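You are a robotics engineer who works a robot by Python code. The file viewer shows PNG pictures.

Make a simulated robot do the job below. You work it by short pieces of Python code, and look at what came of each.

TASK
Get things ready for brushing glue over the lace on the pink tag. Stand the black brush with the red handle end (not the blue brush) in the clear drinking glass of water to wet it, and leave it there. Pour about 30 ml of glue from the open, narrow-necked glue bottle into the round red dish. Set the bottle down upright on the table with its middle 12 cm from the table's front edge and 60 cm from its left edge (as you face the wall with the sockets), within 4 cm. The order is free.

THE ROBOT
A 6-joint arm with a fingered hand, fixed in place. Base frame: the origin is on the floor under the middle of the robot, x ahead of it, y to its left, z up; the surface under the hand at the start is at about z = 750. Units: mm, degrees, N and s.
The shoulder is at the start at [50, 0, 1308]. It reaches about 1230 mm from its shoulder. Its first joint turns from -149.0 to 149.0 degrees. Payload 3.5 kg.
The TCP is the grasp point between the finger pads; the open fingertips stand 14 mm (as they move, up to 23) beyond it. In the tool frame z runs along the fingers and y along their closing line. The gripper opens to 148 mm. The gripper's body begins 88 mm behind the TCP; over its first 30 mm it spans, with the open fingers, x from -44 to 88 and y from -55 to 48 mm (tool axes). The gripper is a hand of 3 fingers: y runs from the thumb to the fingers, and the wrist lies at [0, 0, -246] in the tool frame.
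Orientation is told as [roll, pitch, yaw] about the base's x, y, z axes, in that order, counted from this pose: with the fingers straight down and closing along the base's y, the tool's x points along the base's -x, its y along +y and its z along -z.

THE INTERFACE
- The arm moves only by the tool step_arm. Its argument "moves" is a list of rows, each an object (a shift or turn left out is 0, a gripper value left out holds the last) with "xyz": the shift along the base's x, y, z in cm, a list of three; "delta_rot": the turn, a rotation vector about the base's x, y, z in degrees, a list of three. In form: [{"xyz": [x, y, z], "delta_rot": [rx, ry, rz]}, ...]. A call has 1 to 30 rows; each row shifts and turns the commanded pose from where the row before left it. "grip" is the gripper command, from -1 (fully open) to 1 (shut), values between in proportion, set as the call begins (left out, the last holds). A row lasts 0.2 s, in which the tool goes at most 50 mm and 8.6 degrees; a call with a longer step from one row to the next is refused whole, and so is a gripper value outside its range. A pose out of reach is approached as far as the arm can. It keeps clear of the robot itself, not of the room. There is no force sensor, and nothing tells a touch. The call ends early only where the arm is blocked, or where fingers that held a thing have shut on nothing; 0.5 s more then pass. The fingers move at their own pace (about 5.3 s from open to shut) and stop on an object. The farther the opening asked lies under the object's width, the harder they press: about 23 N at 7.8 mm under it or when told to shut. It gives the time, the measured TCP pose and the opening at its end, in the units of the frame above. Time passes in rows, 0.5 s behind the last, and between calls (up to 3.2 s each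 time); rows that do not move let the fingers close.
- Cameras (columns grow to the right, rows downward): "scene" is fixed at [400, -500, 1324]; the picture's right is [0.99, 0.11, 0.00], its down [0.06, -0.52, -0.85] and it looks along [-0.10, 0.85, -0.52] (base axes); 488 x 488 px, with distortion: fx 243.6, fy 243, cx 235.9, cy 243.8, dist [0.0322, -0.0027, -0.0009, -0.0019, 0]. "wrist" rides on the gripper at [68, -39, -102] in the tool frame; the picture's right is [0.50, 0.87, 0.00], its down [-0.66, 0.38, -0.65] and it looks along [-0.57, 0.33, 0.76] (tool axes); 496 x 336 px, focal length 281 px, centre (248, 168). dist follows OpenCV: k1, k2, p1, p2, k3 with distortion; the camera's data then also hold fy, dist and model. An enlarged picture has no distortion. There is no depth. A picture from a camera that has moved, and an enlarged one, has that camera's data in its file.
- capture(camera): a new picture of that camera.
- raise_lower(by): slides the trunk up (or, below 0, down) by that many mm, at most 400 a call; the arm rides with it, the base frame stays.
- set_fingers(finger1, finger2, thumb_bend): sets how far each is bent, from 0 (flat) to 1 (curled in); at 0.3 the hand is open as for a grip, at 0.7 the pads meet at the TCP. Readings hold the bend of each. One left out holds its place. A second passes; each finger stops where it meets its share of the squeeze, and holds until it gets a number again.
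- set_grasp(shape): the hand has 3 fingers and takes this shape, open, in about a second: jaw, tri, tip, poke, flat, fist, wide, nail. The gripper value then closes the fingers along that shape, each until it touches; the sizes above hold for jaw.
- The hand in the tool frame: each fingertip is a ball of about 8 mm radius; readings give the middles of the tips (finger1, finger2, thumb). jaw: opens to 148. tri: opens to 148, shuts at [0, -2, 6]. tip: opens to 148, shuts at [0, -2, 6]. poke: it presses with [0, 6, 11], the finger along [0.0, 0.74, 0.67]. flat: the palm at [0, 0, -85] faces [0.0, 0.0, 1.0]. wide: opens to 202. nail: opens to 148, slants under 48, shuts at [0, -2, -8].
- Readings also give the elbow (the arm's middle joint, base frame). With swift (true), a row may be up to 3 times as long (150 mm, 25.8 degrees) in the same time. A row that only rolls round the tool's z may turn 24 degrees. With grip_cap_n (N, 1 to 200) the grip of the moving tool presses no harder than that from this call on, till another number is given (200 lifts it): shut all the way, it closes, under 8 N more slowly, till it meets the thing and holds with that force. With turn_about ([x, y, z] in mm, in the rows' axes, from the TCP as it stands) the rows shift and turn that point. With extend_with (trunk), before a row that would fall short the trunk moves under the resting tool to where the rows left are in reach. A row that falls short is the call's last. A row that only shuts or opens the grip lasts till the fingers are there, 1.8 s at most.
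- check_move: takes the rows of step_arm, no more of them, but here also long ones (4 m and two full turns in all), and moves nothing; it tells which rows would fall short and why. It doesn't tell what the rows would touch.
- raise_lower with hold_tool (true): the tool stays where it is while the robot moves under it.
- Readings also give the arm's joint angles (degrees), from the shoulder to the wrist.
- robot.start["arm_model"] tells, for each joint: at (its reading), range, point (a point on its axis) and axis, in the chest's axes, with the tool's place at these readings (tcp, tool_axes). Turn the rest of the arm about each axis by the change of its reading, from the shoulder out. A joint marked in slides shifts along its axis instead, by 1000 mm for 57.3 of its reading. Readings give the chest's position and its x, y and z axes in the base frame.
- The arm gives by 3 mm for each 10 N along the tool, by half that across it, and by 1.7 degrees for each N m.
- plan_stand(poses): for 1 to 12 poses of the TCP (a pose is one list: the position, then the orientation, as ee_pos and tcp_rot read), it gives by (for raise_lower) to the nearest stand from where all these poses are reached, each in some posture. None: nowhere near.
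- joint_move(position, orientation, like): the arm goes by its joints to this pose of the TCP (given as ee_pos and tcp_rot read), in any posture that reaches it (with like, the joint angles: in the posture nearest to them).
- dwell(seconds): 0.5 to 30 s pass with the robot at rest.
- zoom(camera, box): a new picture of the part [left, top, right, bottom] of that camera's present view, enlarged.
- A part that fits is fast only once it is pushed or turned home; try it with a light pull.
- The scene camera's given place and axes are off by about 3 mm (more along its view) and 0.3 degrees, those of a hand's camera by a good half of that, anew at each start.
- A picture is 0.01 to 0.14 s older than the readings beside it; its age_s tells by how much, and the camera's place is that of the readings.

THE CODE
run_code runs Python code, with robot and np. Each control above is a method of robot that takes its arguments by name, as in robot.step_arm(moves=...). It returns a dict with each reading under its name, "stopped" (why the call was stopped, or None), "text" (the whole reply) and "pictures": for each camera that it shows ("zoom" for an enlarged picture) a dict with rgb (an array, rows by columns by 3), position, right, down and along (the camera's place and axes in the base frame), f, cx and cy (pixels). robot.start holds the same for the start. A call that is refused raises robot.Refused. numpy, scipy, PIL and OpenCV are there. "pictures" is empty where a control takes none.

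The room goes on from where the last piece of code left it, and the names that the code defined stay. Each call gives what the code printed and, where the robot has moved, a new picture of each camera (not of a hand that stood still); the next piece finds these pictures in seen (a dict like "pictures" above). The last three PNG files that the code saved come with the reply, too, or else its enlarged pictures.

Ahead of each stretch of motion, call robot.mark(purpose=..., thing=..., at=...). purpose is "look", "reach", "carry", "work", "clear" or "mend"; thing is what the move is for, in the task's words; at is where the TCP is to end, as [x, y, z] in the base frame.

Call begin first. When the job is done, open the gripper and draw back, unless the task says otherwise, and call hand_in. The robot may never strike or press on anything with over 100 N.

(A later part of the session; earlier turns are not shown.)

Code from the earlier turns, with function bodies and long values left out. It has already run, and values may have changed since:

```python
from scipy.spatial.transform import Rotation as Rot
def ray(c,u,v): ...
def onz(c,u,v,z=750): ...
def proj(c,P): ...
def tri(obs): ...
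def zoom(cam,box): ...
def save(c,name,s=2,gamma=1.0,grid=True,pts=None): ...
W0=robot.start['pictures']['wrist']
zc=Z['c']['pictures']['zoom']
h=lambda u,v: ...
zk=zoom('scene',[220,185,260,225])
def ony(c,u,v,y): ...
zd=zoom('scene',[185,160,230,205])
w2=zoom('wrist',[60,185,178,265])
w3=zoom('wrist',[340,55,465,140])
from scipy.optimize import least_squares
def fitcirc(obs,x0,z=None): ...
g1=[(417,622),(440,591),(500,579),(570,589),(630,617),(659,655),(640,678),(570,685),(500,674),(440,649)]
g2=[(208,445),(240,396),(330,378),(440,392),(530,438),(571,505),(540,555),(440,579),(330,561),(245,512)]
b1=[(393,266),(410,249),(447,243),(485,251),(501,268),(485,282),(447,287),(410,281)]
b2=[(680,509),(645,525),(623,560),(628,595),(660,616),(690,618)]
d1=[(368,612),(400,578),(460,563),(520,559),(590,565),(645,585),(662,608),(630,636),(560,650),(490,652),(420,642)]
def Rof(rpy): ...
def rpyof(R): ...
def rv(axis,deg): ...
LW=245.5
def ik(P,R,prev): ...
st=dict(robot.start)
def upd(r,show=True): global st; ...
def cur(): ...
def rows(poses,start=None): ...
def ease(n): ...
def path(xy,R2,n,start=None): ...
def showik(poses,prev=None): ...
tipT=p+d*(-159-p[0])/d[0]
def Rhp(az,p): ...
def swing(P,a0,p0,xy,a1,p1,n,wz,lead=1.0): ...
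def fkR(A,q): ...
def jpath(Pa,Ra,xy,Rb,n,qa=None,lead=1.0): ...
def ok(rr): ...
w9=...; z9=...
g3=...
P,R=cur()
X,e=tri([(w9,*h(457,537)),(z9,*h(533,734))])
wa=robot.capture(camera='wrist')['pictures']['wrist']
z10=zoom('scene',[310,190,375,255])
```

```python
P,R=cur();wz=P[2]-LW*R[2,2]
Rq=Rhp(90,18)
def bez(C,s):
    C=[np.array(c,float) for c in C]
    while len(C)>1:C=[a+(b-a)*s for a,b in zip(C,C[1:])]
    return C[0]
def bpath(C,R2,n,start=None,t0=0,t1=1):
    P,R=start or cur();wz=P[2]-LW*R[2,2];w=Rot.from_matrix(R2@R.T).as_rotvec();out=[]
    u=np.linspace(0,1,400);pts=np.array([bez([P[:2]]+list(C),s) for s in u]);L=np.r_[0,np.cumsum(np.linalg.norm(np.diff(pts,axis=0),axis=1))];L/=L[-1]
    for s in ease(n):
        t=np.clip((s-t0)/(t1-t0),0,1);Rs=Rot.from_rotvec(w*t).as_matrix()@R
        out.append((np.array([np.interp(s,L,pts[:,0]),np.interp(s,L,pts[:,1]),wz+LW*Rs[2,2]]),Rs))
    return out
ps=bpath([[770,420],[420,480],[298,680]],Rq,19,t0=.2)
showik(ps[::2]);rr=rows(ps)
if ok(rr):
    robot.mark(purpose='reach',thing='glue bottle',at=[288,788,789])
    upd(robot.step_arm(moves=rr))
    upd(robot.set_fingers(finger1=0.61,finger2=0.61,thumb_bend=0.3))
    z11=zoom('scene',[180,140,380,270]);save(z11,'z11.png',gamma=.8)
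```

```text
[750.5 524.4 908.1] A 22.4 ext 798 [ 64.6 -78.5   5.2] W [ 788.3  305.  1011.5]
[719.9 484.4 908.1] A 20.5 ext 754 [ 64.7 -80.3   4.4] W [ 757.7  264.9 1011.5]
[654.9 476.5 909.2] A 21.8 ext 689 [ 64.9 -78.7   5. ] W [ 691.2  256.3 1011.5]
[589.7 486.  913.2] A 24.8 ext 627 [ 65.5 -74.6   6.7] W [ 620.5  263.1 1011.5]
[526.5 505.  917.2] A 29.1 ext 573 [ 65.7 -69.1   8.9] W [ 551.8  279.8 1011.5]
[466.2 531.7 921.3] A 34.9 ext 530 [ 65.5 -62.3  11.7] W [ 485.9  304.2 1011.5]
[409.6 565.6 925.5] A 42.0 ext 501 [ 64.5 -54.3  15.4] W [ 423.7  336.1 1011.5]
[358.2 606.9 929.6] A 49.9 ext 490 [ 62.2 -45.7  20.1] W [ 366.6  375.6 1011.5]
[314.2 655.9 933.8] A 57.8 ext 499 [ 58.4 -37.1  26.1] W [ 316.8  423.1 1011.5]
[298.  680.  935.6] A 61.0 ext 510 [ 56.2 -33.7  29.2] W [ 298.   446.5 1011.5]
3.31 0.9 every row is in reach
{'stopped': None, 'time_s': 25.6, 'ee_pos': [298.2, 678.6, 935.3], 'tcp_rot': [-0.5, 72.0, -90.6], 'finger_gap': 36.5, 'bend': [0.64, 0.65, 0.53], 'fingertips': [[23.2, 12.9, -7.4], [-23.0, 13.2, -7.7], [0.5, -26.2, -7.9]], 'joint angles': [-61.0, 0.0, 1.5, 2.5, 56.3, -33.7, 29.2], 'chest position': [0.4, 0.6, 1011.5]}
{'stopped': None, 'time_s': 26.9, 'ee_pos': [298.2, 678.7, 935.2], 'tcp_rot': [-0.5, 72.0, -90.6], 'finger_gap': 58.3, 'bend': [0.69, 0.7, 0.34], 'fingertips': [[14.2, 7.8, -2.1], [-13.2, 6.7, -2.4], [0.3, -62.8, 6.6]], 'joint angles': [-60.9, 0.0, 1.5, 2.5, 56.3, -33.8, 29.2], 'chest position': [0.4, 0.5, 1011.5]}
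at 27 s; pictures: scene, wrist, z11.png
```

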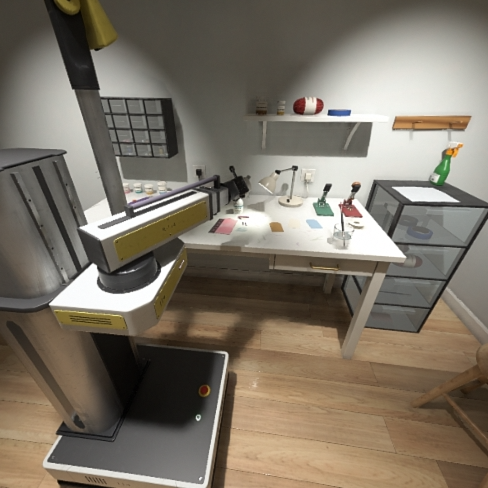

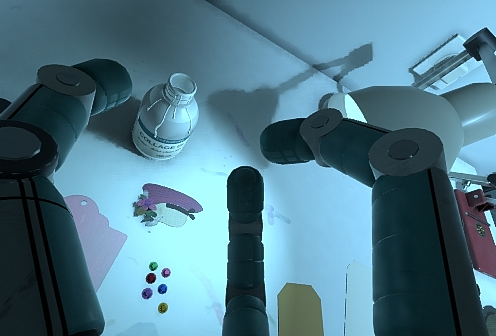

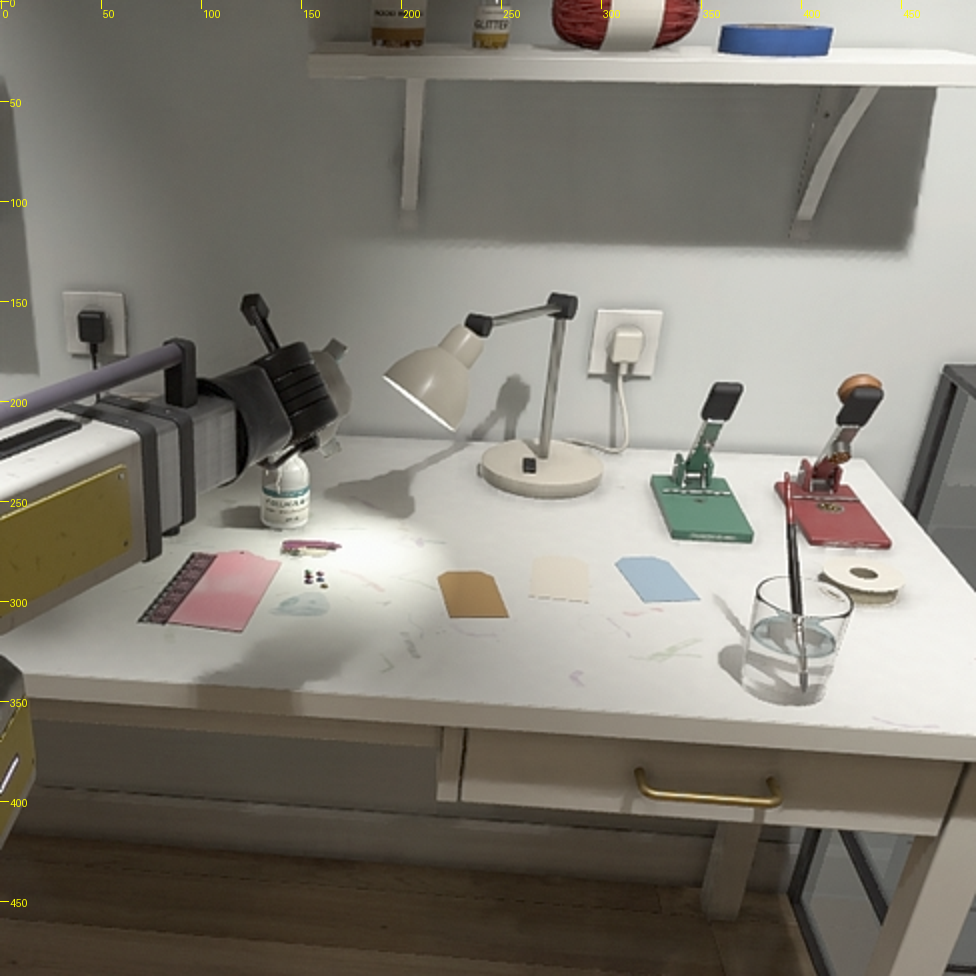

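```python
r=robot.capture(camera='wrist');print(r['text']);W5=r['pictures']['wrist']
w11=zoom('wrist',[92,65,240,165]);save(w11,'w11.png',gamma=.9)
save(W5,'w5.png')
```

```text
taken
at 27 s; pictures: w11.png, w5.png
```

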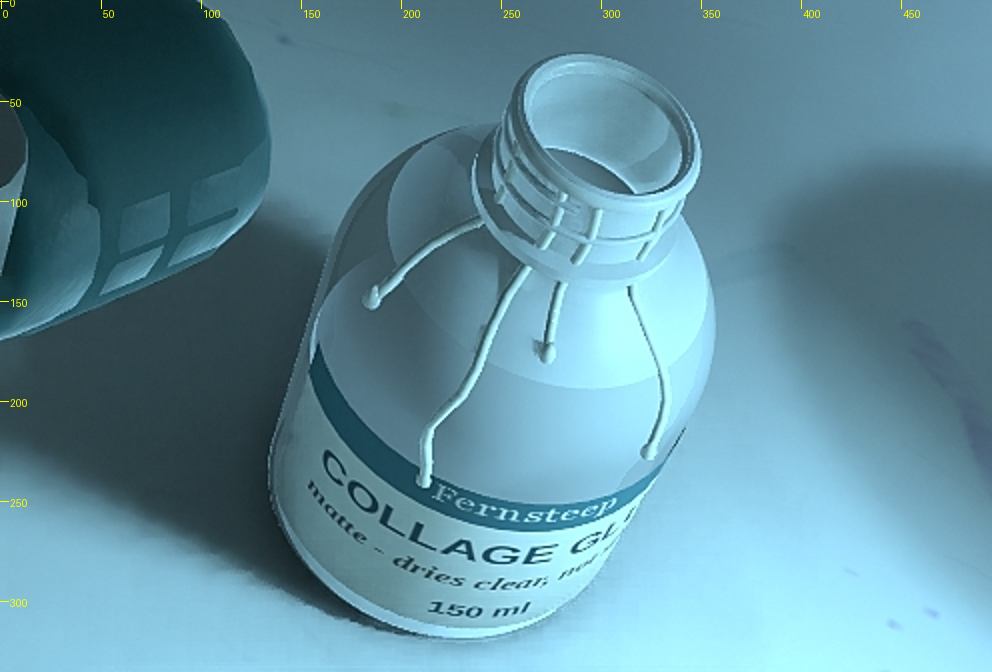

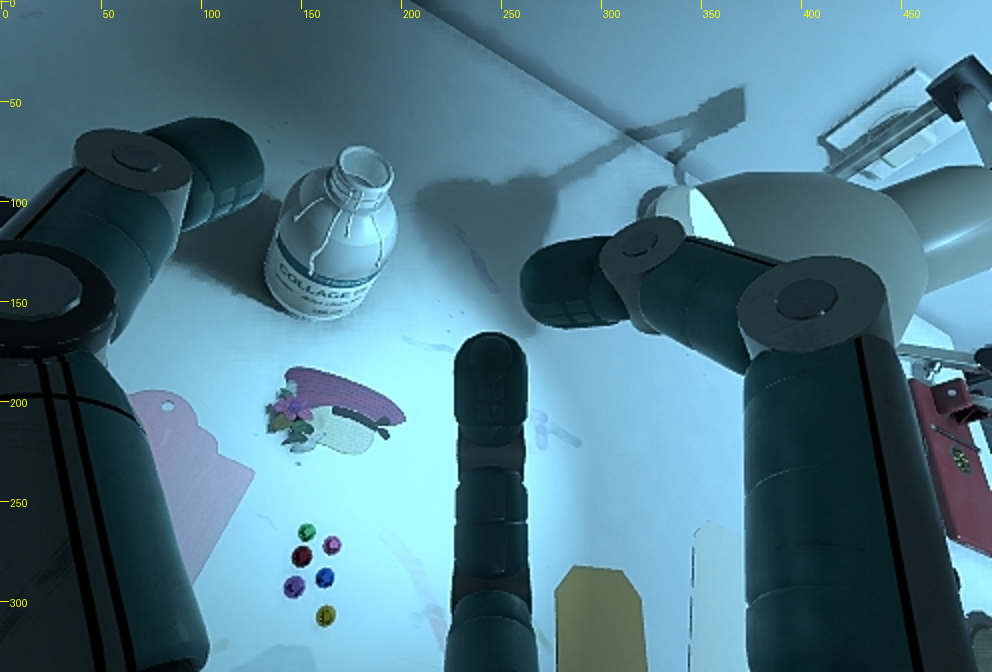

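```python
print('shade left',ony(z11,*h(385,377),700),ony(z11,*h(385,377),800))
b3=[(580,54),(640,68),(685,108),(701,155),(688,192),(640,208),(580,196),(530,155),(513,110),(535,68)]
print('rim',fitcirc([(zk,b1),(w11,b3)],[266,787,850,12]),fitcirc([(w3,b2),(w11,b3)],[266,787,850,12]))
print('drip',tri([(zk,*h(414,521)),(w11,*h(424,481))]),tri([(w3,*h(477,319)),(w11,*h(424,481))]))
print('hole',onz(W5,*h(167,406),751),'back edge',onz(W5,*h(412,0)),onz(W5,*h(660,156)))
upd(robot.set_grasp(shape='jaw'))
upd(robot.set_fingers(finger1=0.6,finger2=0.6))
```

```text
shade left [376.  700.  951.7] [374.  800.  920.7]
rim (array([263. , 788.4, 845.6,  13. ]), np.float64(3.6)) (array([260.5, 766. , 868.7,  10.8]), np.float64(1.9))
drip (array([259.2, 760.6, 794.2]), [2.3, 2.3]) (array([257. , 746.4, 814.9]), [0.1, 0.1])
hole [223.  692.1 751. ] back edge [ 243.4 1084.6  750. ] [ 514.7 1082.6  750. ]
{'stopped': None, 'time_s': 27.8, 'ee_pos': [298.2, 678.7, 935.2], 'tcp_rot': [-0.5, 72.0, -90.6], 'finger_gap': 144.6, 'bend': [0.31, 0.31, 0.31], 'fingertips': [[69.7, 40.0, 6.4], [-69.9, 40.2, 7.2], [0.0, -83.3, 5.8]], 'joint angles': [-60.9, 0.0, 1.5, 2.5, 56.3, -33.8, 29.2], 'chest position': [0.4, 0.5, 1011.5]}
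{'stopped': None, 'time_s': 29.0, 'ee_pos': [298.2, 678.7, 935.2], 'tcp_rot': [-0.5, 72.0, -90.6], 'finger_gap': 98.1, 'bend': [0.48, 0.47, 0.32], 'fingertips': [[39.7, 23.1, 12.6], [-40.7, 23.7, 12.8], [0.3, -80.9, 5.8]], 'joint angles': [-60.9, 0.0, 1.5, 2.5, 56.3, -33.8, 29.2], 'chest position': [0.4, 0.5, 1011.5]}
at 29 s; pictures: scene, wrist
```

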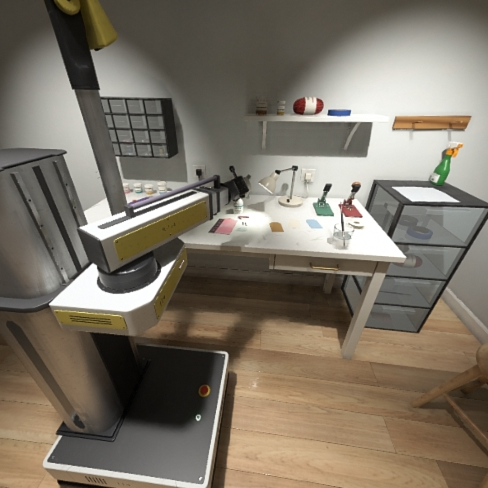

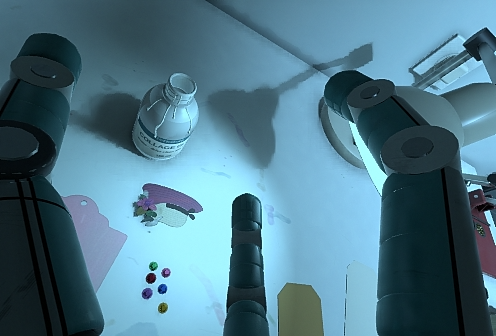

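```python
upd(robot.dwell(seconds=0.8))
if st['fingertips'][1][0]>-27:
    upd(robot.raise_lower(by=-144))
    W6=robot.capture(camera='wrist')['pictures']['wrist'];save(W6,'w6.png')
```

```text
{'stopped': None, 'time_s': 29.8, 'ee_pos': [298.2, 678.6, 935.2], 'tcp_rot': [-0.5, 72.0, -90.6], 'finger_gap': 88.1, 'bend': [0.55, 0.55, 0.33], 'fingertips': [[28.8, 17.2, 9.9], [-29.7, 17.1, 9.3], [0.0, -81.3, 6.2]], 'joint angles': [-60.9, 0.0, 1.5, 2.5, 56.3, -33.8, 29.2], 'chest position': [0.4, 0.5, 1011.5]}
at 30 s; pictures: scene, wrist
```

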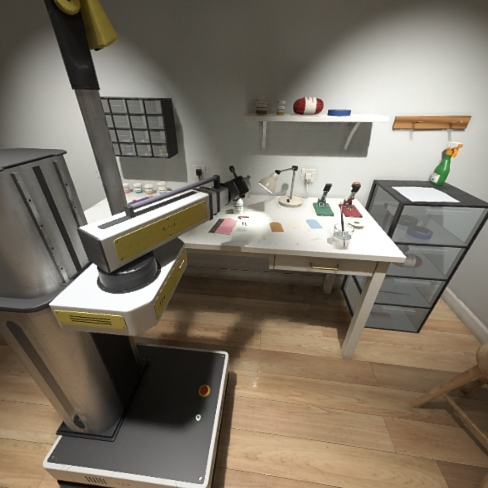

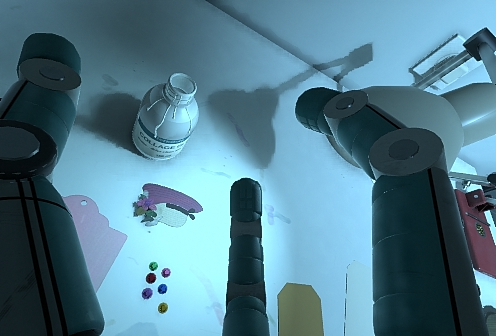

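```python
W6=seen['wrist'];P,R=cur()
def knuck(c,P,R,u,v):
    p,d=ray(c,u,v);p=R.T@(p-P);d=R.T@d;n=np.array([.5,-.866,0]);X=p+d*(9.5-p@n)/(d@n);return np.array([X@[.866,.5,0],X[2]])
print([knuck(W6,P,R,*p) for p in [(404,148),(441,155),(346,102),(368,103)]])
print('start',[knuck(W0,np.array(robot.start['ee_pos']),Rof(robot.start['tcp_rot']),*p) for p in [(476,142),(453,66)]])
print('beads',[onz(W5,*h(*p),753) for p in [(307,532),(332,545),(302,556),(325,578),(294,587),(326,616)]])
print('hat',[onz(W5,*h(*p),752) for p in [(286,370),(406,416),(370,453),(292,450),(266,410),(292,408)]])
# scene camera refinement from known table edges and wrist-measured points
B=np.array([263.5,789.])
def prof(c,u,v,B):
    p,d=ray(c,*h(u,v));t=((B-p[:2])@d[:2])/(d[:2]@d[:2]);X=p+d*t;return round(float(np.cross(X[:2]-B,d[:2])/np.linalg.norm(d[:2])),1),round(X[2]-750,1)
for p in [(323,640),(563,640),(327,520),(566,520),(329,430),(566,430),(393,266),(501,268)]:print(p,prof(zk,*p,B))
save(zk,'k.png',s=2,pts=[[B[0]+1.5+r*np.cos(t),B[1]+r*np.sin(t),750+z] for r,z in [(28,3),(27,41),(28,62),(23,73),(13,95)] for t in np.linspace(0,6.28,30)])
```

```text
[array([ 52.6, -41.6]), array([ 58.5, -48.4]), array([45.5, -9. ]), array([ 51.4, -15.3])]
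start [array([ 65.3, -49.4]), array([ 76.3, -17.9])]
beads [array([300.1, 655.5, 753. ]), array([312.9, 652.9, 753. ]), array([301.4, 645.2, 753. ]), array([314.3, 638.7, 753. ]), array([302.3, 632.3, 753. ]), array([319.6, 624.1, 753. ])]
hat [array([264.4, 727.9, 752. ]), array([331.4, 726.4, 752. ]), array([318.1, 700.4, 752. ]), array([281.1, 689.8, 752. ]), array([263. , 704.6, 752. ]), array([274. , 709.8, 752. ])]
(323, 640) (-26.5, np.float64(2.9))
(563, 640) (30.3, np.float64(3.2))
(327, 520) (-25.4, np.float64(33.3))
(566, 520) (30.5, np.float64(33.6))
(329, 430) (-24.8, np.float64(55.6))
(566, 430) (30.1, np.float64(55.9))
(393, 266) (-10.0, np.float64(95.3))
(501, 268) (14.7, np.float64(94.9))
at 30 s; pictures: k.png
```

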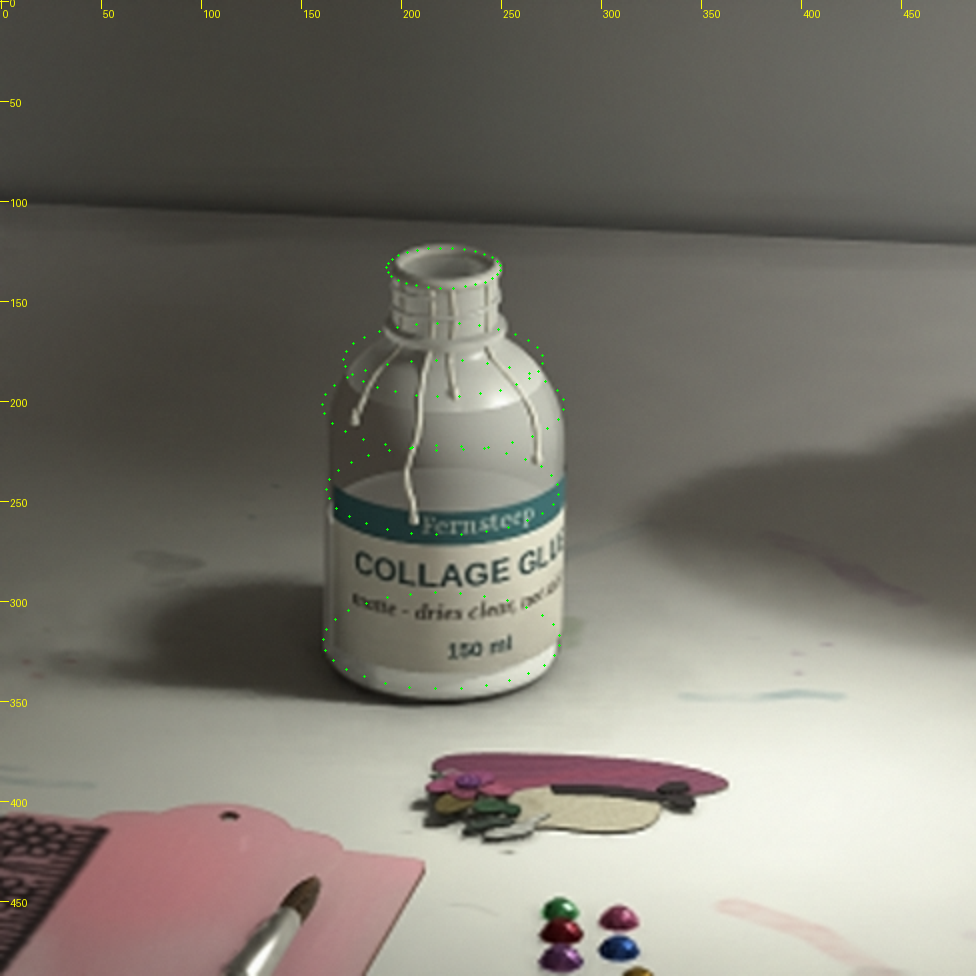

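```python
ps=path([297,784],Rhp(90,22),6);rr=rows(ps)
if ok(rr):
    robot.mark(purpose='reach',thing='glue bottle',at=[290,784,793])
    upd(robot.step_arm(moves=rr))
    upd(robot.raise_lower(by=float(794-st['ee_pos'][2])))
    W7=robot.capture(camera='wrist')['pictures']['wrist'];save(W7,'w7.png',gamma=.8)
    z12=zoom('scene',[190,160,290,260]);save(z12,'z12.png',gamma=.8)
```

```text
2.84 1.07 every row is in reach
{'stopped': None, 'time_s': 31.4, 'ee_pos': [295.3, 784.4, 918.5], 'tcp_rot': [0.4, 67.9, -89.8], 'finger_gap': 82.7, 'bend': [0.6, 0.6, 0.33], 'fingertips': [[23.4, 12.4, 6.6], [-22.7, 13.4, 6.6], [0.0, -81.3, 6.2]], 'joint angles': [-66.2, 0.0, 4.4, 5.3, 44.8, -32.0, 40.4], 'chest position': [0.4, 0.6, 1011.6]}
{'stopped': None, 'time_s': 33.1, 'ee_pos': [296.0, 785.3, 793.8], 'tcp_rot': [0.3, 68.0, -89.8], 'finger_gap': 82.7, 'bend': [0.6, 0.6, 0.33], 'fingertips': [[23.4, 12.4, 6.6], [-22.7, 13.4, 6.6], [0.0, -81.3, 6.2]], 'joint angles': [-66.2, 0.0, 4.4, 5.3, 45.0, -31.9, 40.2], 'chest position': [-0.2, -0.2, 886.5]}
at 33 s; pictures: scene, wrist, w7.png, z12.png
```

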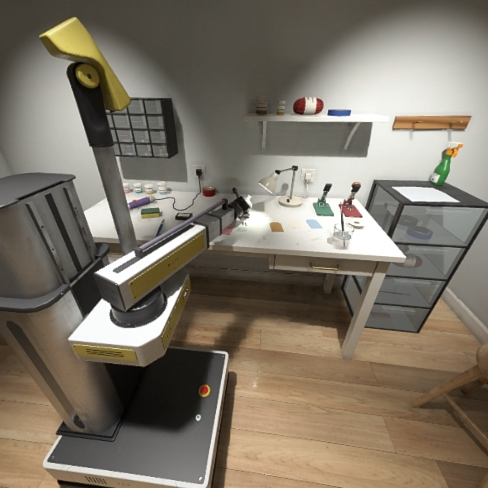

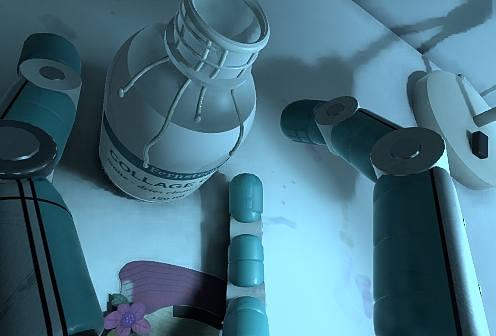

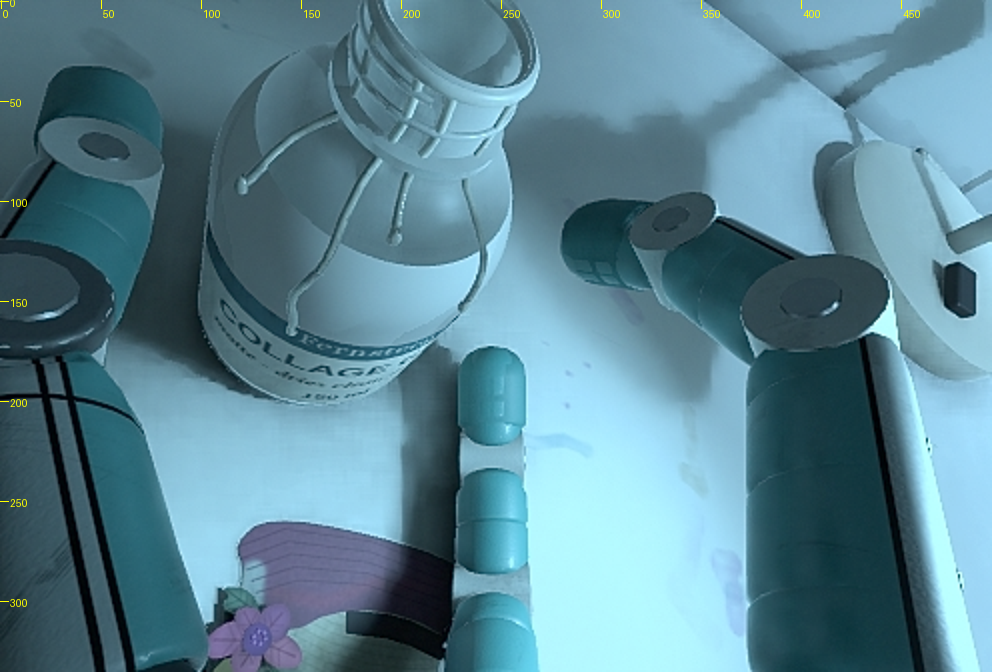

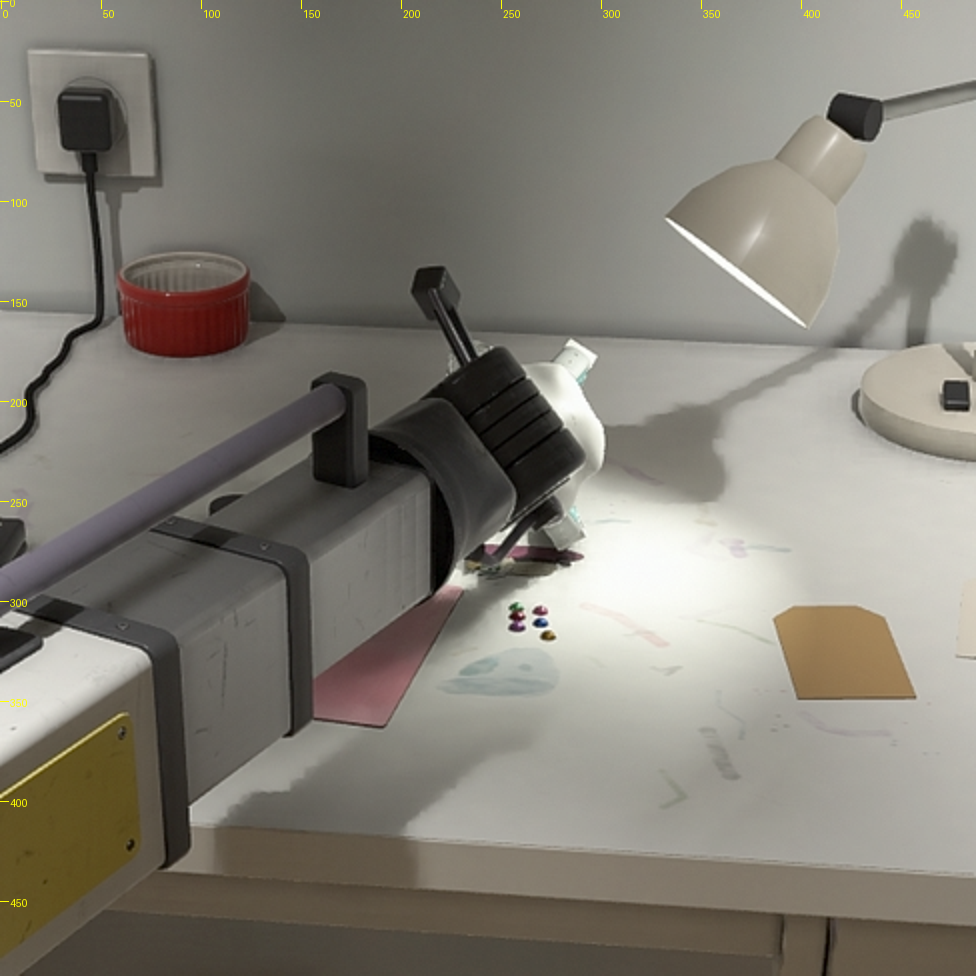

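```python
w12=zoom('wrist',[50,0,360,210])
rim7=[(517,0),(538,45),(535,80),(510,103),(470,103),(420,80),(385,45),(367,5)]
for z in (842,844,846):print(fitcirc([(W7,rim7)],[263,789,845,12],z))
print(fitcirc([(W7,rim7),(zk,b1)],[263,789,845,12]))
print('drip',tri([(W7,*h(291,331)),(w11,*h(424,481))]),tri([(W7,*h(291,331)),(zk,*h(414,521))]))
lab=[(208,228),(225,265),(260,305),(300,332),(350,346),(400,345),(440,334)]
for z in (792,794):print('label',fitcirc([(W7,lab)],[263,789,793,28],z))
base=[(200,325),(215,360),(250,390),(300,405),(350,402)]
print('base',fitcirc([(W7,base)],[263,789,753,28],753))
def ring(C,r,z,n=36): return [[C[0]+r*np.cos(t),C[1]+r*np.sin(t),z] for t in np.linspace(0,6.28,n)]
Bc=[263,789]
save(w12,'w12.png',gamma=.8,pts=ring(Bc,28,753)+ring(Bc,28,793)+ring(Bc,12.7,844))
```

```text
(array([260.9, 792. , 842. ,  14.2]), np.float64(0.7))
(array([260.7, 789. , 844. ,  13.6]), np.float64(0.7))
(array([260.6, 786.1, 846. ,  13.1]), np.float64(0.7))
(array([263.3, 785.8, 846.4,  13. ]), np.float64(3.6))
drip (array([257.1, 757.7, 797.9]), [0.1, 0.1]) (array([259.4, 759.5, 794.8]), [2.2, 2.2])
label (array([261.2, 791. , 792. ,  30. ]), np.float64(0.3))
label (array([261.1, 789.5, 794. ,  29.4]), np.float64(0.3))
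base (array([260.2, 786.1, 753. ,  27.2]), np.float64(0.3))
at 33 s; pictures: w12.png
```

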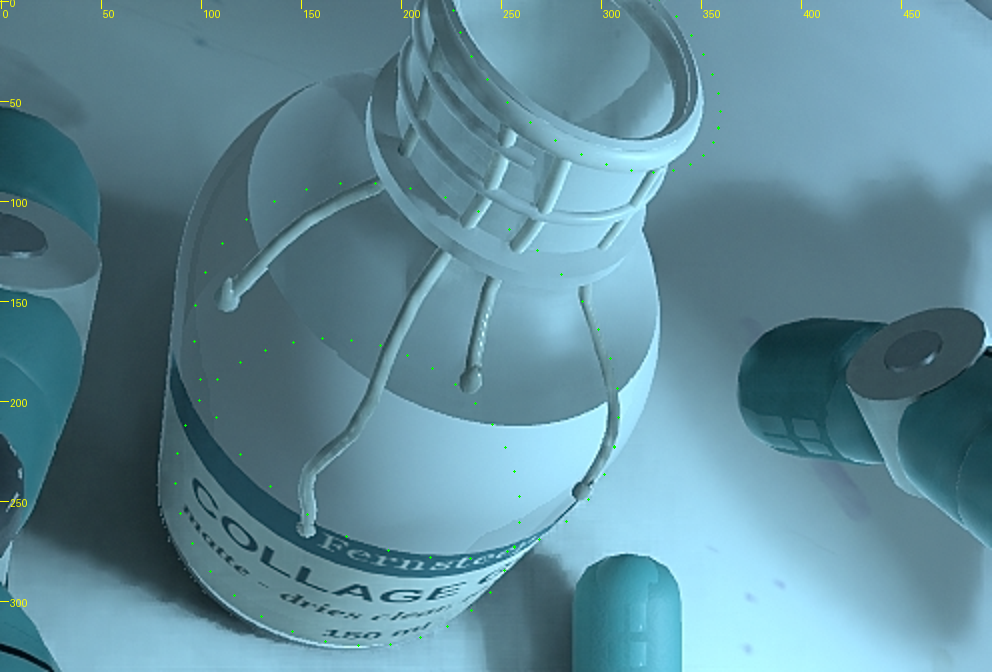

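```python
robot.mark(purpose='reach',thing='glue bottle',at=[287,782,794])
upd(robot.step_arm(moves=[{'xyz':[-.45,-.15,0]}]*2))
upd(robot.set_fingers(finger1=0.645,finger2=0.645,thumb_bend=0.56))
upd(robot.dwell(seconds=1.2))
w13=zoom('wrist',[50,0,360,210]);save(w13,'w13.png',gamma=.8)
```

```text
{'stopped': None, 'time_s': 34.0, 'ee_pos': [286.7, 781.4, 795.2], 'tcp_rot': [0.1, 67.9, -89.9], 'finger_gap': 82.7, 'bend': [0.6, 0.6, 0.33], 'fingertips': [[23.4, 12.4, 6.6], [-22.7, 13.4, 6.6], [0.0, -81.3, 6.2]], 'joint angles': [-66.9, 0.0, 4.2, 5.1, 44.1, -31.5, 41.3], 'chest position': [0.2, -0.2, 886.6]}
{'stopped': None, 'time_s': 35.2, 'ee_pos': [286.8, 781.4, 795.1], 'tcp_rot': [0.1, 67.9, -89.8], 'finger_gap': 52.6, 'bend': [0.63, 0.63, 0.55], 'fingertips': [[17.1, 13.2, 6.0], [-17.3, 12.4, 5.9], [0.0, -52.3, 11.4]], 'joint angles': [-66.9, 0.0, 4.2, 5.1, 44.0, -31.5, 41.3], 'chest position': [0.2, -0.1, 886.6]}
{'stopped': None, 'time_s': 36.4, 'ee_pos': [286.8, 781.2, 795.2], 'tcp_rot': [0.2, 67.9, -89.8], 'finger_gap': 51.8, 'bend': [0.63, 0.63, 0.54], 'fingertips': [[16.7, 13.4, 7.4], [-17.0, 12.2, 7.2], [0.0, -52.3, 11.4]], 'joint angles': [-66.9, 0.0, 4.2, 5.1, 44.0, -31.5, 41.3], 'chest position': [0.2, -0.2, 886.6]}
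at 36 s; pictures: scene, wrist, w13.png
```

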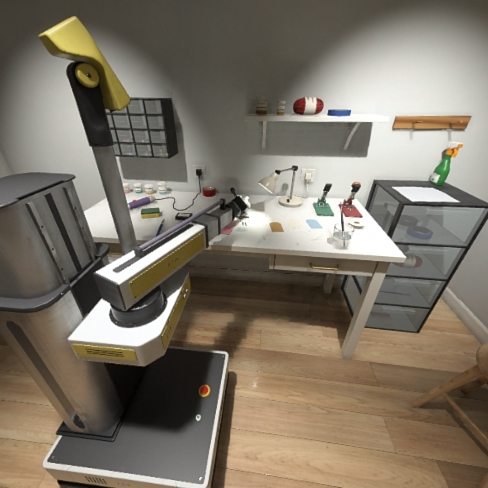

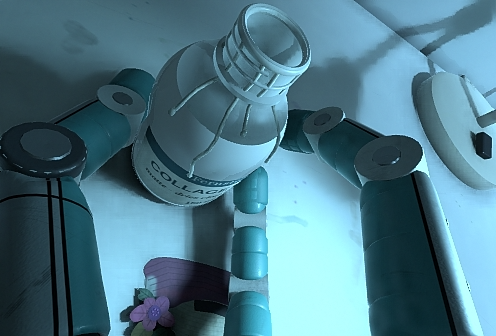

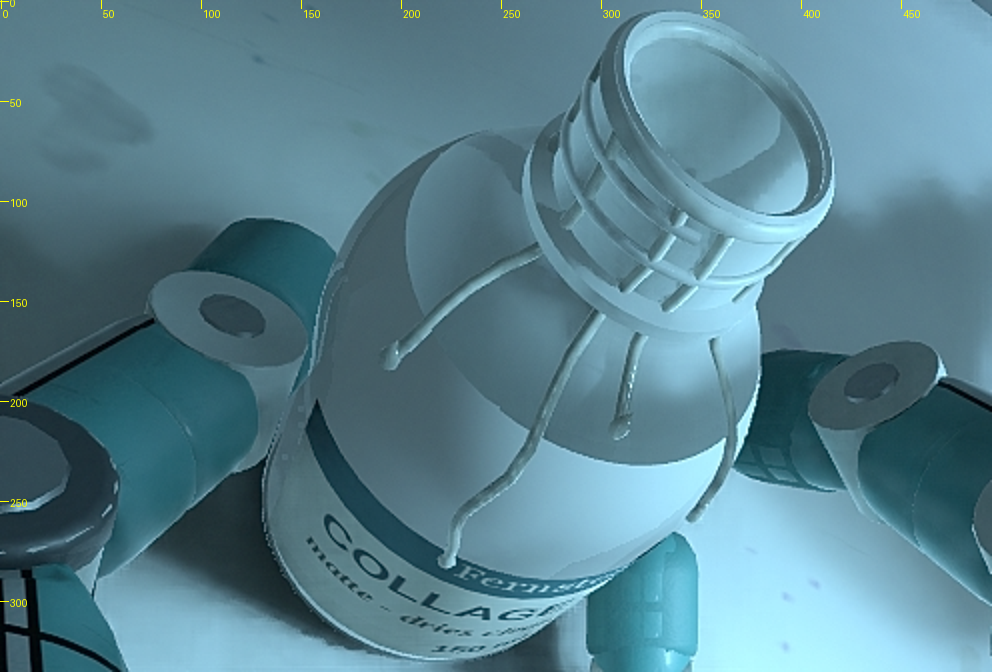

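```python
def fitpose(c,feats,x0):
    # feats: (radius,height,pixels); x: base centre xyz, lean ax, ay
    def f(x):
        b=np.array([x[3],x[4],1.]);b/=np.linalg.norm(b);o=[]
        for r,z,Pp in feats:
            C=x[:3]+b*z
            for u,v in Pp:
                p,d=ray(c,*h(u,v));X=p+d*((C-p)@b)/(d@b);o.append(np.linalg.norm(X-C)-r)
        return o
    s=least_squares(f,x0);return s.x[:3],np.degrees(np.arctan(s.x[3:])),np.abs(s.fun).max().round(2)
# reference: standing bottle, drip ends on known radii
def oncyl(c,u,v,C,r):
    p,d=ray(c,*h(u,v));q=p[:2]-C;a=d[:2]@d[:2];b=q@d[:2];t=(-b-np.sqrt(max(0,b*b-a*(q@q-r*r))))/a;return p+d*t
Bc=np.array([260.6,785.5])
fl12=[(368,130),(385,178),(430,232),(490,268),(560,286),(620,277),(645,245)]
lab12=[(173,358),(200,420),(250,483),(330,533),(420,556),(500,550),(560,525)]
rim12=[(672,0),(700,60),(700,115),(665,160),(600,168),(530,140),(470,92),(430,30)]
sh12=[(250,200),(275,280),(340,360),(420,408),(520,426),(600,410),(650,360)]
base12=[(165,520),(200,585),(260,628),(340,647),(400,643)]
for nm,pp in [('rim',rim12),('flange',fl12),('shoulder',sh12),('label',lab12),('base',base12)]:
    s=least_squares(lambda x:[np.hypot(*(onz(w12,*h(u,v),x[0])[:2]-Bc))-x[1] for u,v in pp],[800,20]);print(nm,s.x,np.abs(s.fun).max().round(2))
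    globals()['ref_'+nm]=(s.x[1],s.x[0]-752)
rim13=[(680,12),(750,28),(805,85),(832,160),(822,220),(770,244),(700,218),(640,150),(612,70),(635,22)]
fl13=[(524,180),(545,250),(600,308),(660,334),(720,336),(752,305)]
lab13=[(318,400),(345,465),(400,530),(470,568),(540,581),(600,574)]
sh13=[(407,250),(430,330),(490,405),(560,448),(640,465),(710,450)]
base13=[(263,510),(285,580),(340,635),(420,660),(470,657)]
print(fitpose(w13,[(*ref_rim,rim13),(*ref_flange,fl13),(*ref_label,lab13),(*ref_shoulder,sh13),(*ref_base,base13)],[262,786,752,0,0]))
P,R=cur();print([P+R@np.array(t) for t in st['fingertips']])
```

```text
rim [846.5  13.2] 0.96
flange [833.6  14.7] 0.89
shoulder [821.3  22.4] 0.82
label [800.2  28. ] 0.54
base [756.4  26.9] 0.3
(array([265. , 784.4, 753. ]), array([ 1.1, -0.1]), np.float64(1.49))
[array([300.2, 794.3, 807.9]), array([299. , 781.5, 776.8]), array([234.5, 791.7, 790.8])]
at 36 s; pictures: none, as the robot has not moved
```

```python
Pg0,Rg0=cur()
baseT=Rg0.T@(np.array([266,784.4,750.5])-Pg0);bT=Rg0.T@np.array([np.sin(np.radians(1)),0,np.cos(np.radians(1))]);print(baseT,bT*100)
print('level',ony(zk,*h(447,467),787+27)[2]-750,'rim',ony(zk,*h(447,265),787)[2]-750,'bottom',ony(zk,*h(443,699),787-26)[2]-750)
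for p in [(331,410),(336,392),(345,372),(360,353),(383,336),(564,410),(559,392),(549,372),(532,352),(508,336)]:print(p,prof(zk,*p,np.array([266.,787])))
zs=np.array([2,55,62,70,75,79,95.5]);rs=np.array([26.8,26.8,25,21,16.5,10.4,10.4])
zz=np.arange(2.1,95.5,.2);rr_=np.interp(zz,zs,rs)
def keep(t,head=0):
    t=np.radians(t);d=(10.4*np.sin(t)-(95.5-zz)*np.cos(t)-head)/np.sin(t);q=np.clip(d/rr_,-1,1)
    return (rr_**2*(np.arccos(q)-q*np.sqrt(1-q*q))).sum()*.2/1000
print([(t,round(keep(t))) for t in range(70,98,2)])
def Rp(az,phi): return Rhp(az,22)@rv([0,0,1],phi)
def tilt(R): return np.degrees(np.arccos((R@bT)[2]))
def lip(R):
    b=R@bT;dn=np.array([0,0,-1.])+b*b[2];dn/=max(np.linalg.norm(dn),1e-6);return R@(baseT+95*bT)+dn*11
for ph in (0,50,65,75,85,90,95,100,105,110):
    R=Rp(145,ph);b=R@bT;print(ph,round(tilt(R),1),round(np.degrees(np.arctan2(b[1],b[0]))),lip(R))
```

```text
[-40.2 -20.9  19.8] [ 92.6   1.9 -37.6]
level 36.27199938476542 rim 96.36049689266792 bottom 0.44220423355000094
(331, 410) (-26.5, np.float64(61.4))
(336, 392) (-25.3, np.float64(65.8))
(345, 372) (-23.3, np.float64(70.7))
(360, 353) (-19.8, np.float64(75.3))
(383, 336) (-14.5, np.float64(79.3))
(564, 410) (27.3, np.float64(61.7))
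(559, 392) (26.1, np.float64(66.0))
(549, 372) (23.7, np.float64(70.9))
(532, 352) (19.7, np.float64(75.6))
(508, 336) (14.2, np.float64(79.4))
[(70, 116), (72, 108), (74, 101), (76, 93), (78, 85), (80, 77), (82, 69), (84, 61), (86, 53), (88, 46), (90, 39), (92, 32), (94, 25), (96, 19)]
0 1.1 50 [-6.4 -5.5 50.1]
50 47.2 45 [17.5 26.5 40. ]
65 60.8 41 [24.9 32.  31.1]
75 69.7 39 [29.3 34.3 24.2]
85 78.6 36 [33.2 35.4 16.7]
90 82.9 34 [34.8 35.5 12.7]
95 87.2 32 [36.3 35.4  8.7]
100 91.5 30 [37.6 34.9  4.7]
105 95.6 28 [38.6 34.2  0.6]
110 99.7 26 [39.5 33.2 -3.4]
at 36 s; pictures: none, as the robot has not moved
```

```python
P,R=cur();P1=P+[0,0,36];ps=[]
for s in ease(20):
    t=np.clip((s-.3)/.7,0,1);t=t*t*(3-2*t)*.5+t*.5
    ps.append((np.r_[P[:2]+(np.array([-7,995])-P[:2])*s,P1[2]],Rp(90+55*s,58*t)))
showik(ps[::3]+ps[-1:]);rr=rows(ps,(P1,R))
if ok(rr):
    robot.mark(purpose='carry',thing='glue bottle',at=[-7,995,831])
    upd(robot.raise_lower(by=36))
    W8=robot.capture(camera='wrist')['pictures']['wrist']
    if st['finger_gap']>50.5:
        upd(robot.step_arm(moves=rr))
    W9=robot.capture(camera='wrist')['pictures']['wrist'];save(W9,'w9.png',gamma=.8)
    z13=zoom('scene',[170,150,251,231]);save(z13,'z13.png',gamma=.7)
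```

```text
[282.8 784.1 831.2] A 67.1 ext 603 [ 44.8 -31.9  40.6] W [285.8 556.5 923.2]
[239.2 815.9 831.2] A 69.3 ext 631 [ 50.8 -36.3  33.3] W [274.4 591.  923.2]
[189.5 852.  831.2] A 71.7 ext 669 [ 55.8 -41.8  28.3] W [260.7 635.8 923.2]
[139.9 888.1 831.2] A 74.2 ext 713 [ 59.5 -47.6  35.7] W [245.  686.2 923.2]
[ 90.3 924.2 831.2] A 76.7 ext 762 [ 62.2 -53.5  48.3] W [226.6 741.9 923.2]
[ 40.6 960.3 831.2] A 79.2 ext 816 [ 64.3 -59.6  61. ] W [204.6 802.4 923.2]
[ -3.  992.1 831.2] A 81.3 ext 868 [ 65.6 -65.   68.3] W [181.7 859.1 923.2]
[ -7.  995.  831.2] A 81.5 ext 873 [ 65.7 -65.5  68.6] W [179.5 864.4 923.2]
2.05 5.47 every row is in reach
{'stopped': None, 'time_s': 37.2, 'ee_pos': [286.1, 781.6, 831.2], 'tcp_rot': [0.1, 67.9, -89.8], 'finger_gap': 51.7, 'bend': [0.63, 0.63, 0.54], 'fingertips': [[16.2, 12.9, 6.9], [-17.0, 12.2, 7.2], [0.0, -52.3, 11.4]], 'joint angles': [-66.9, 0.0, 4.2, 5.1, 44.0, -31.5, 41.3], 'chest position': [-1.0, -0.6, 923.3]}
{'stopped': None, 'time_s': 41.7, 'ee_pos': [-6.9, 995.9, 830.7], 'tcp_rot': [-64.6, 29.2, -111.7], 'finger_gap': 51.7, 'bend': [0.63, 0.63, 0.54], 'fingertips': [[16.2, 12.9, 6.9], [-17.0, 12.2, 7.2], [0.0, -52.3, 11.4]], 'joint angles': [-81.5, 0.0, 12.1, 12.9, 65.8, -65.7, 68.7], 'chest position': [-0.2, -0.1, 923.2]}
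at 43 s; pictures: scene, wrist, w9.png, z13.png
```

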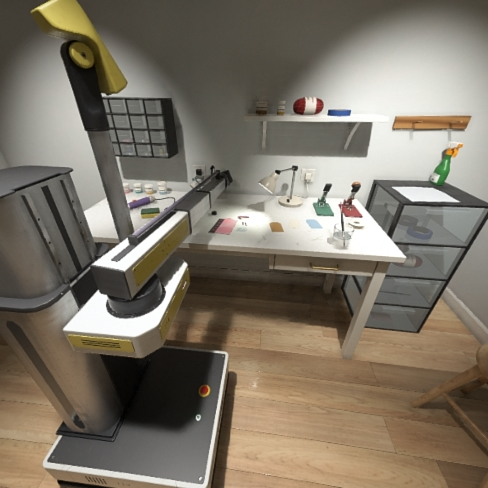

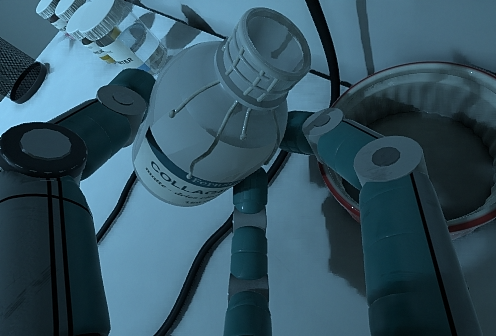

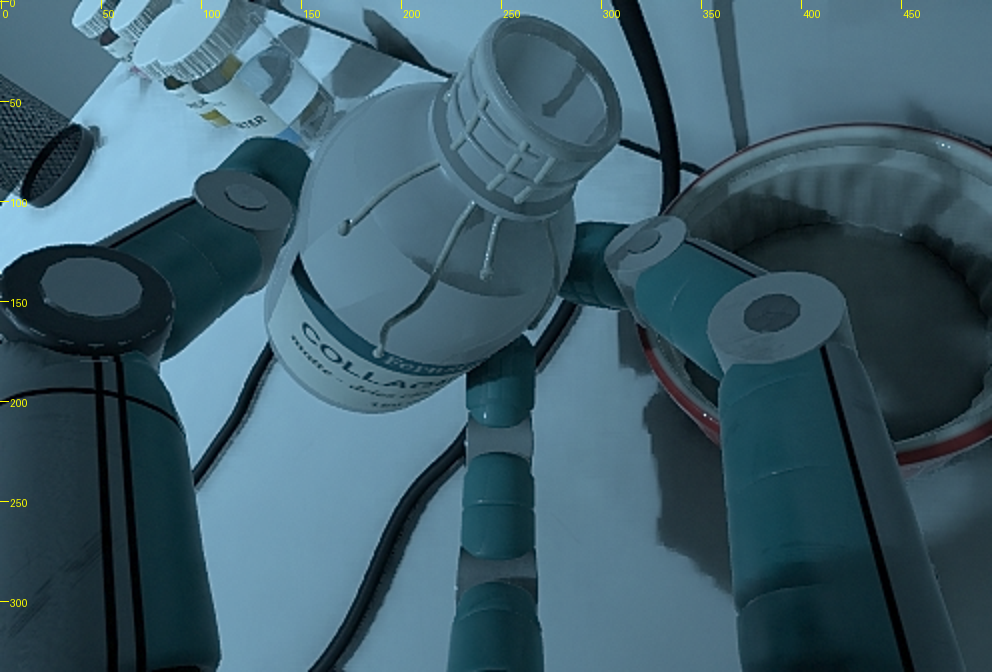

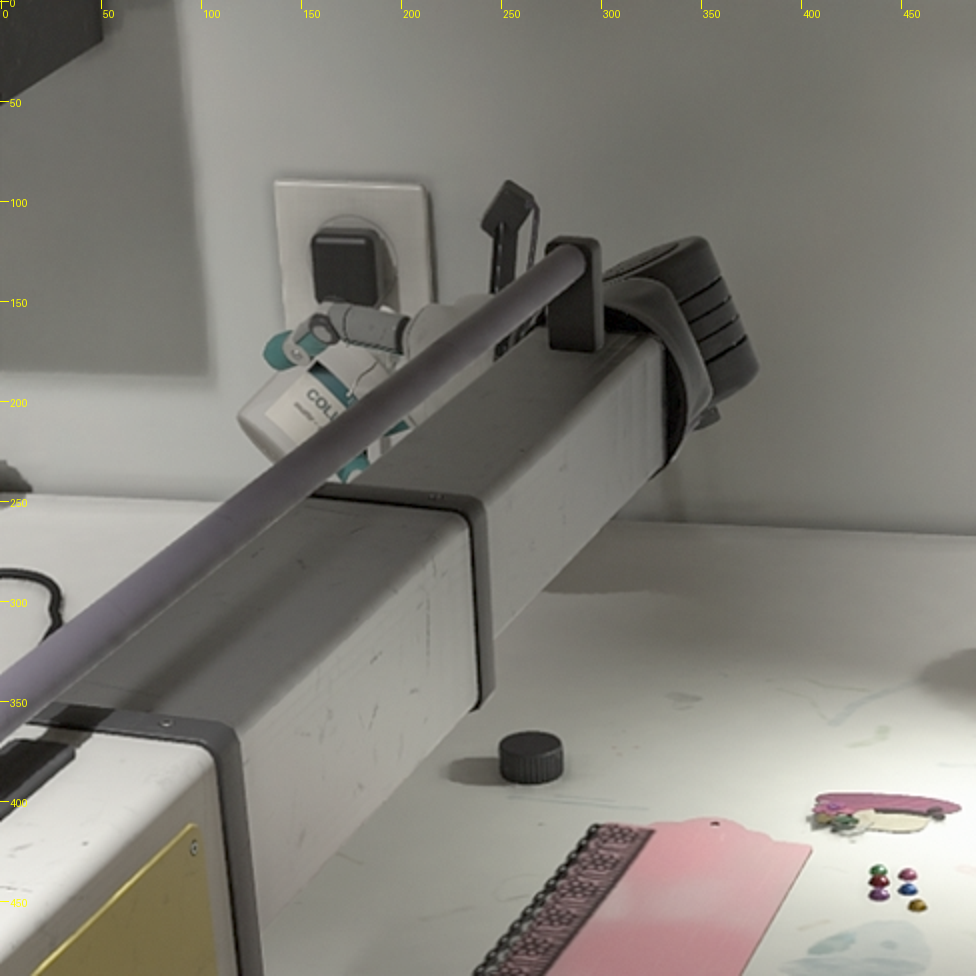

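```python
w14=zoom('wrist',[50,0,360,210]);save(w14,'w14.png',gamma=.8)
w15=zoom('wrist',[216,50,496,240]);save(w15,'w15.png',gamma=.6)
save(W8,'w8.png',gamma=.8)
```

```text
at 43 s; pictures: w14.png, w15.png, w8.png
```

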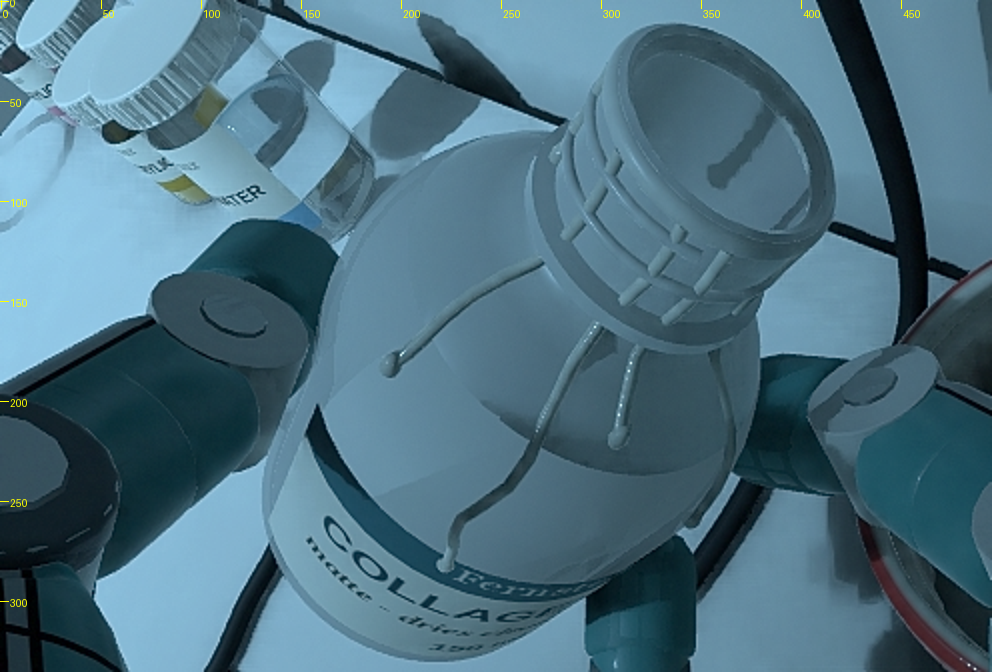

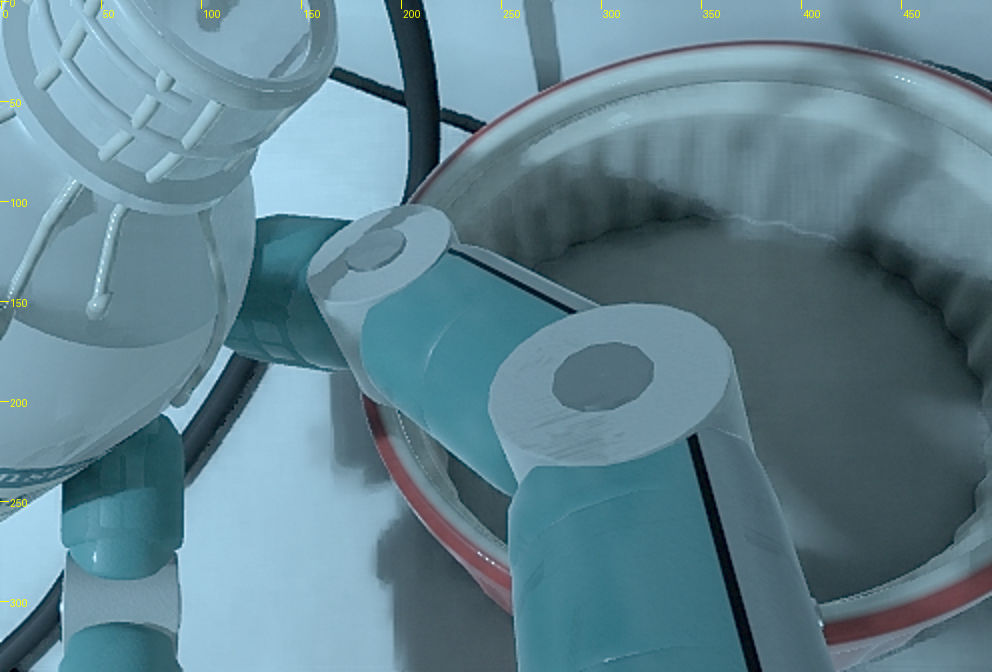

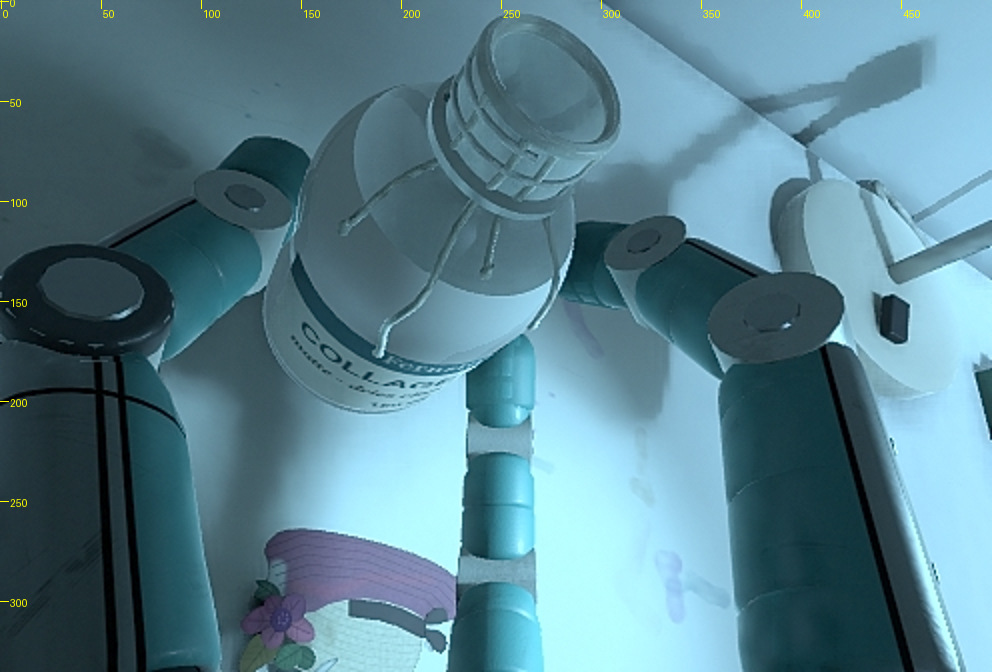

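```python
d2=[(412,200),(480,128),(560,83),(660,51),(770,40),(880,52),(985,85),(985,590),(910,626),(835,641),(500,592),(440,540),(390,470),(364,400)]
print(fitcirc([(w15,d2),(zd,d1)],[42,1040,798,44]))
for z in (796,799,802):print(fitcirc([(w15,d2)],[42,1040,798,44],z))
fl=[(545,262),(600,236),(660,221),(730,217),(800,229),(870,255),(930,305),(975,370),(986,440),(975,510)]
for z in (754,757,760,763):print('floor',fitcirc([(w15,fl)],[42,1040,758,38],z))
rim14=[(680,24),(750,40),(806,97),(834,172),(824,235),(772,259),(700,233),(642,165),(613,82),(636,34)]
fl14=[(526,192),(547,263),(602,322),(662,349),(720,351),(754,318)]
lab14=[(318,403),(345,469),(400,535),(470,573),(540,586),(600,579)]
sh14=[(440,345),(490,412),(560,456),(640,474),(710,461)]
base14=[(263,510),(285,582),(340,637),(420,661),(470,659)]
def totool(c,P,R):
    return dict(position=R.T@(c['position']-P),right=R.T@c['right'],down=R.T@c['down'],along=R.T@c['along'],f=c['f'],cx=c['cx'],cy=c['cy'])
print(fitpose(w13,[(*ref_rim,rim14),(*ref_flange,fl14),(*ref_label,lab14),(*ref_shoulder,sh14),(*ref_base,base14)],[262,786,752,0,0]))
print('table back',onz(W9,*h(330,36)),onz(W9,*h(640,152)))
P,R=cur();print(tilt(R),P+lip(R))
```

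```text
(array([  39.2, 1049.5,  795.2,   44.9]), np.float64(3.8))
(array([  37.6, 1048.6,  796. ,   44.5]), np.float64(0.8))
(array([  38.4, 1047.2,  799. ,   43.5]), np.float64(0.7))
(array([  39.1, 1045.9,  802. ,   42.6]), np.float64(0.7))
floor (array([  36.8, 1050.4,  754. ,   39.1]), np.float64(0.3))
floor (array([  37.4, 1049.3,  757. ,   38.4]), np.float64(0.3))
floor (array([  38. , 1048.3,  760. ,   37.8]), np.float64(0.3))
floor (array([  38.6, 1047.2,  763. ,   37.1]), np.float64(0.3))
(array([265. , 784.4, 752.4]), array([ 1.6, -0.5]), np.float64(1.21))
table back [-316.2 1083.1  750. ] [ -59.1 1086.2  750. ]
54.69119136244898 [  14.6 1025.8  866.1]
at 43 s; pictures: none, as the robot has not moved
```

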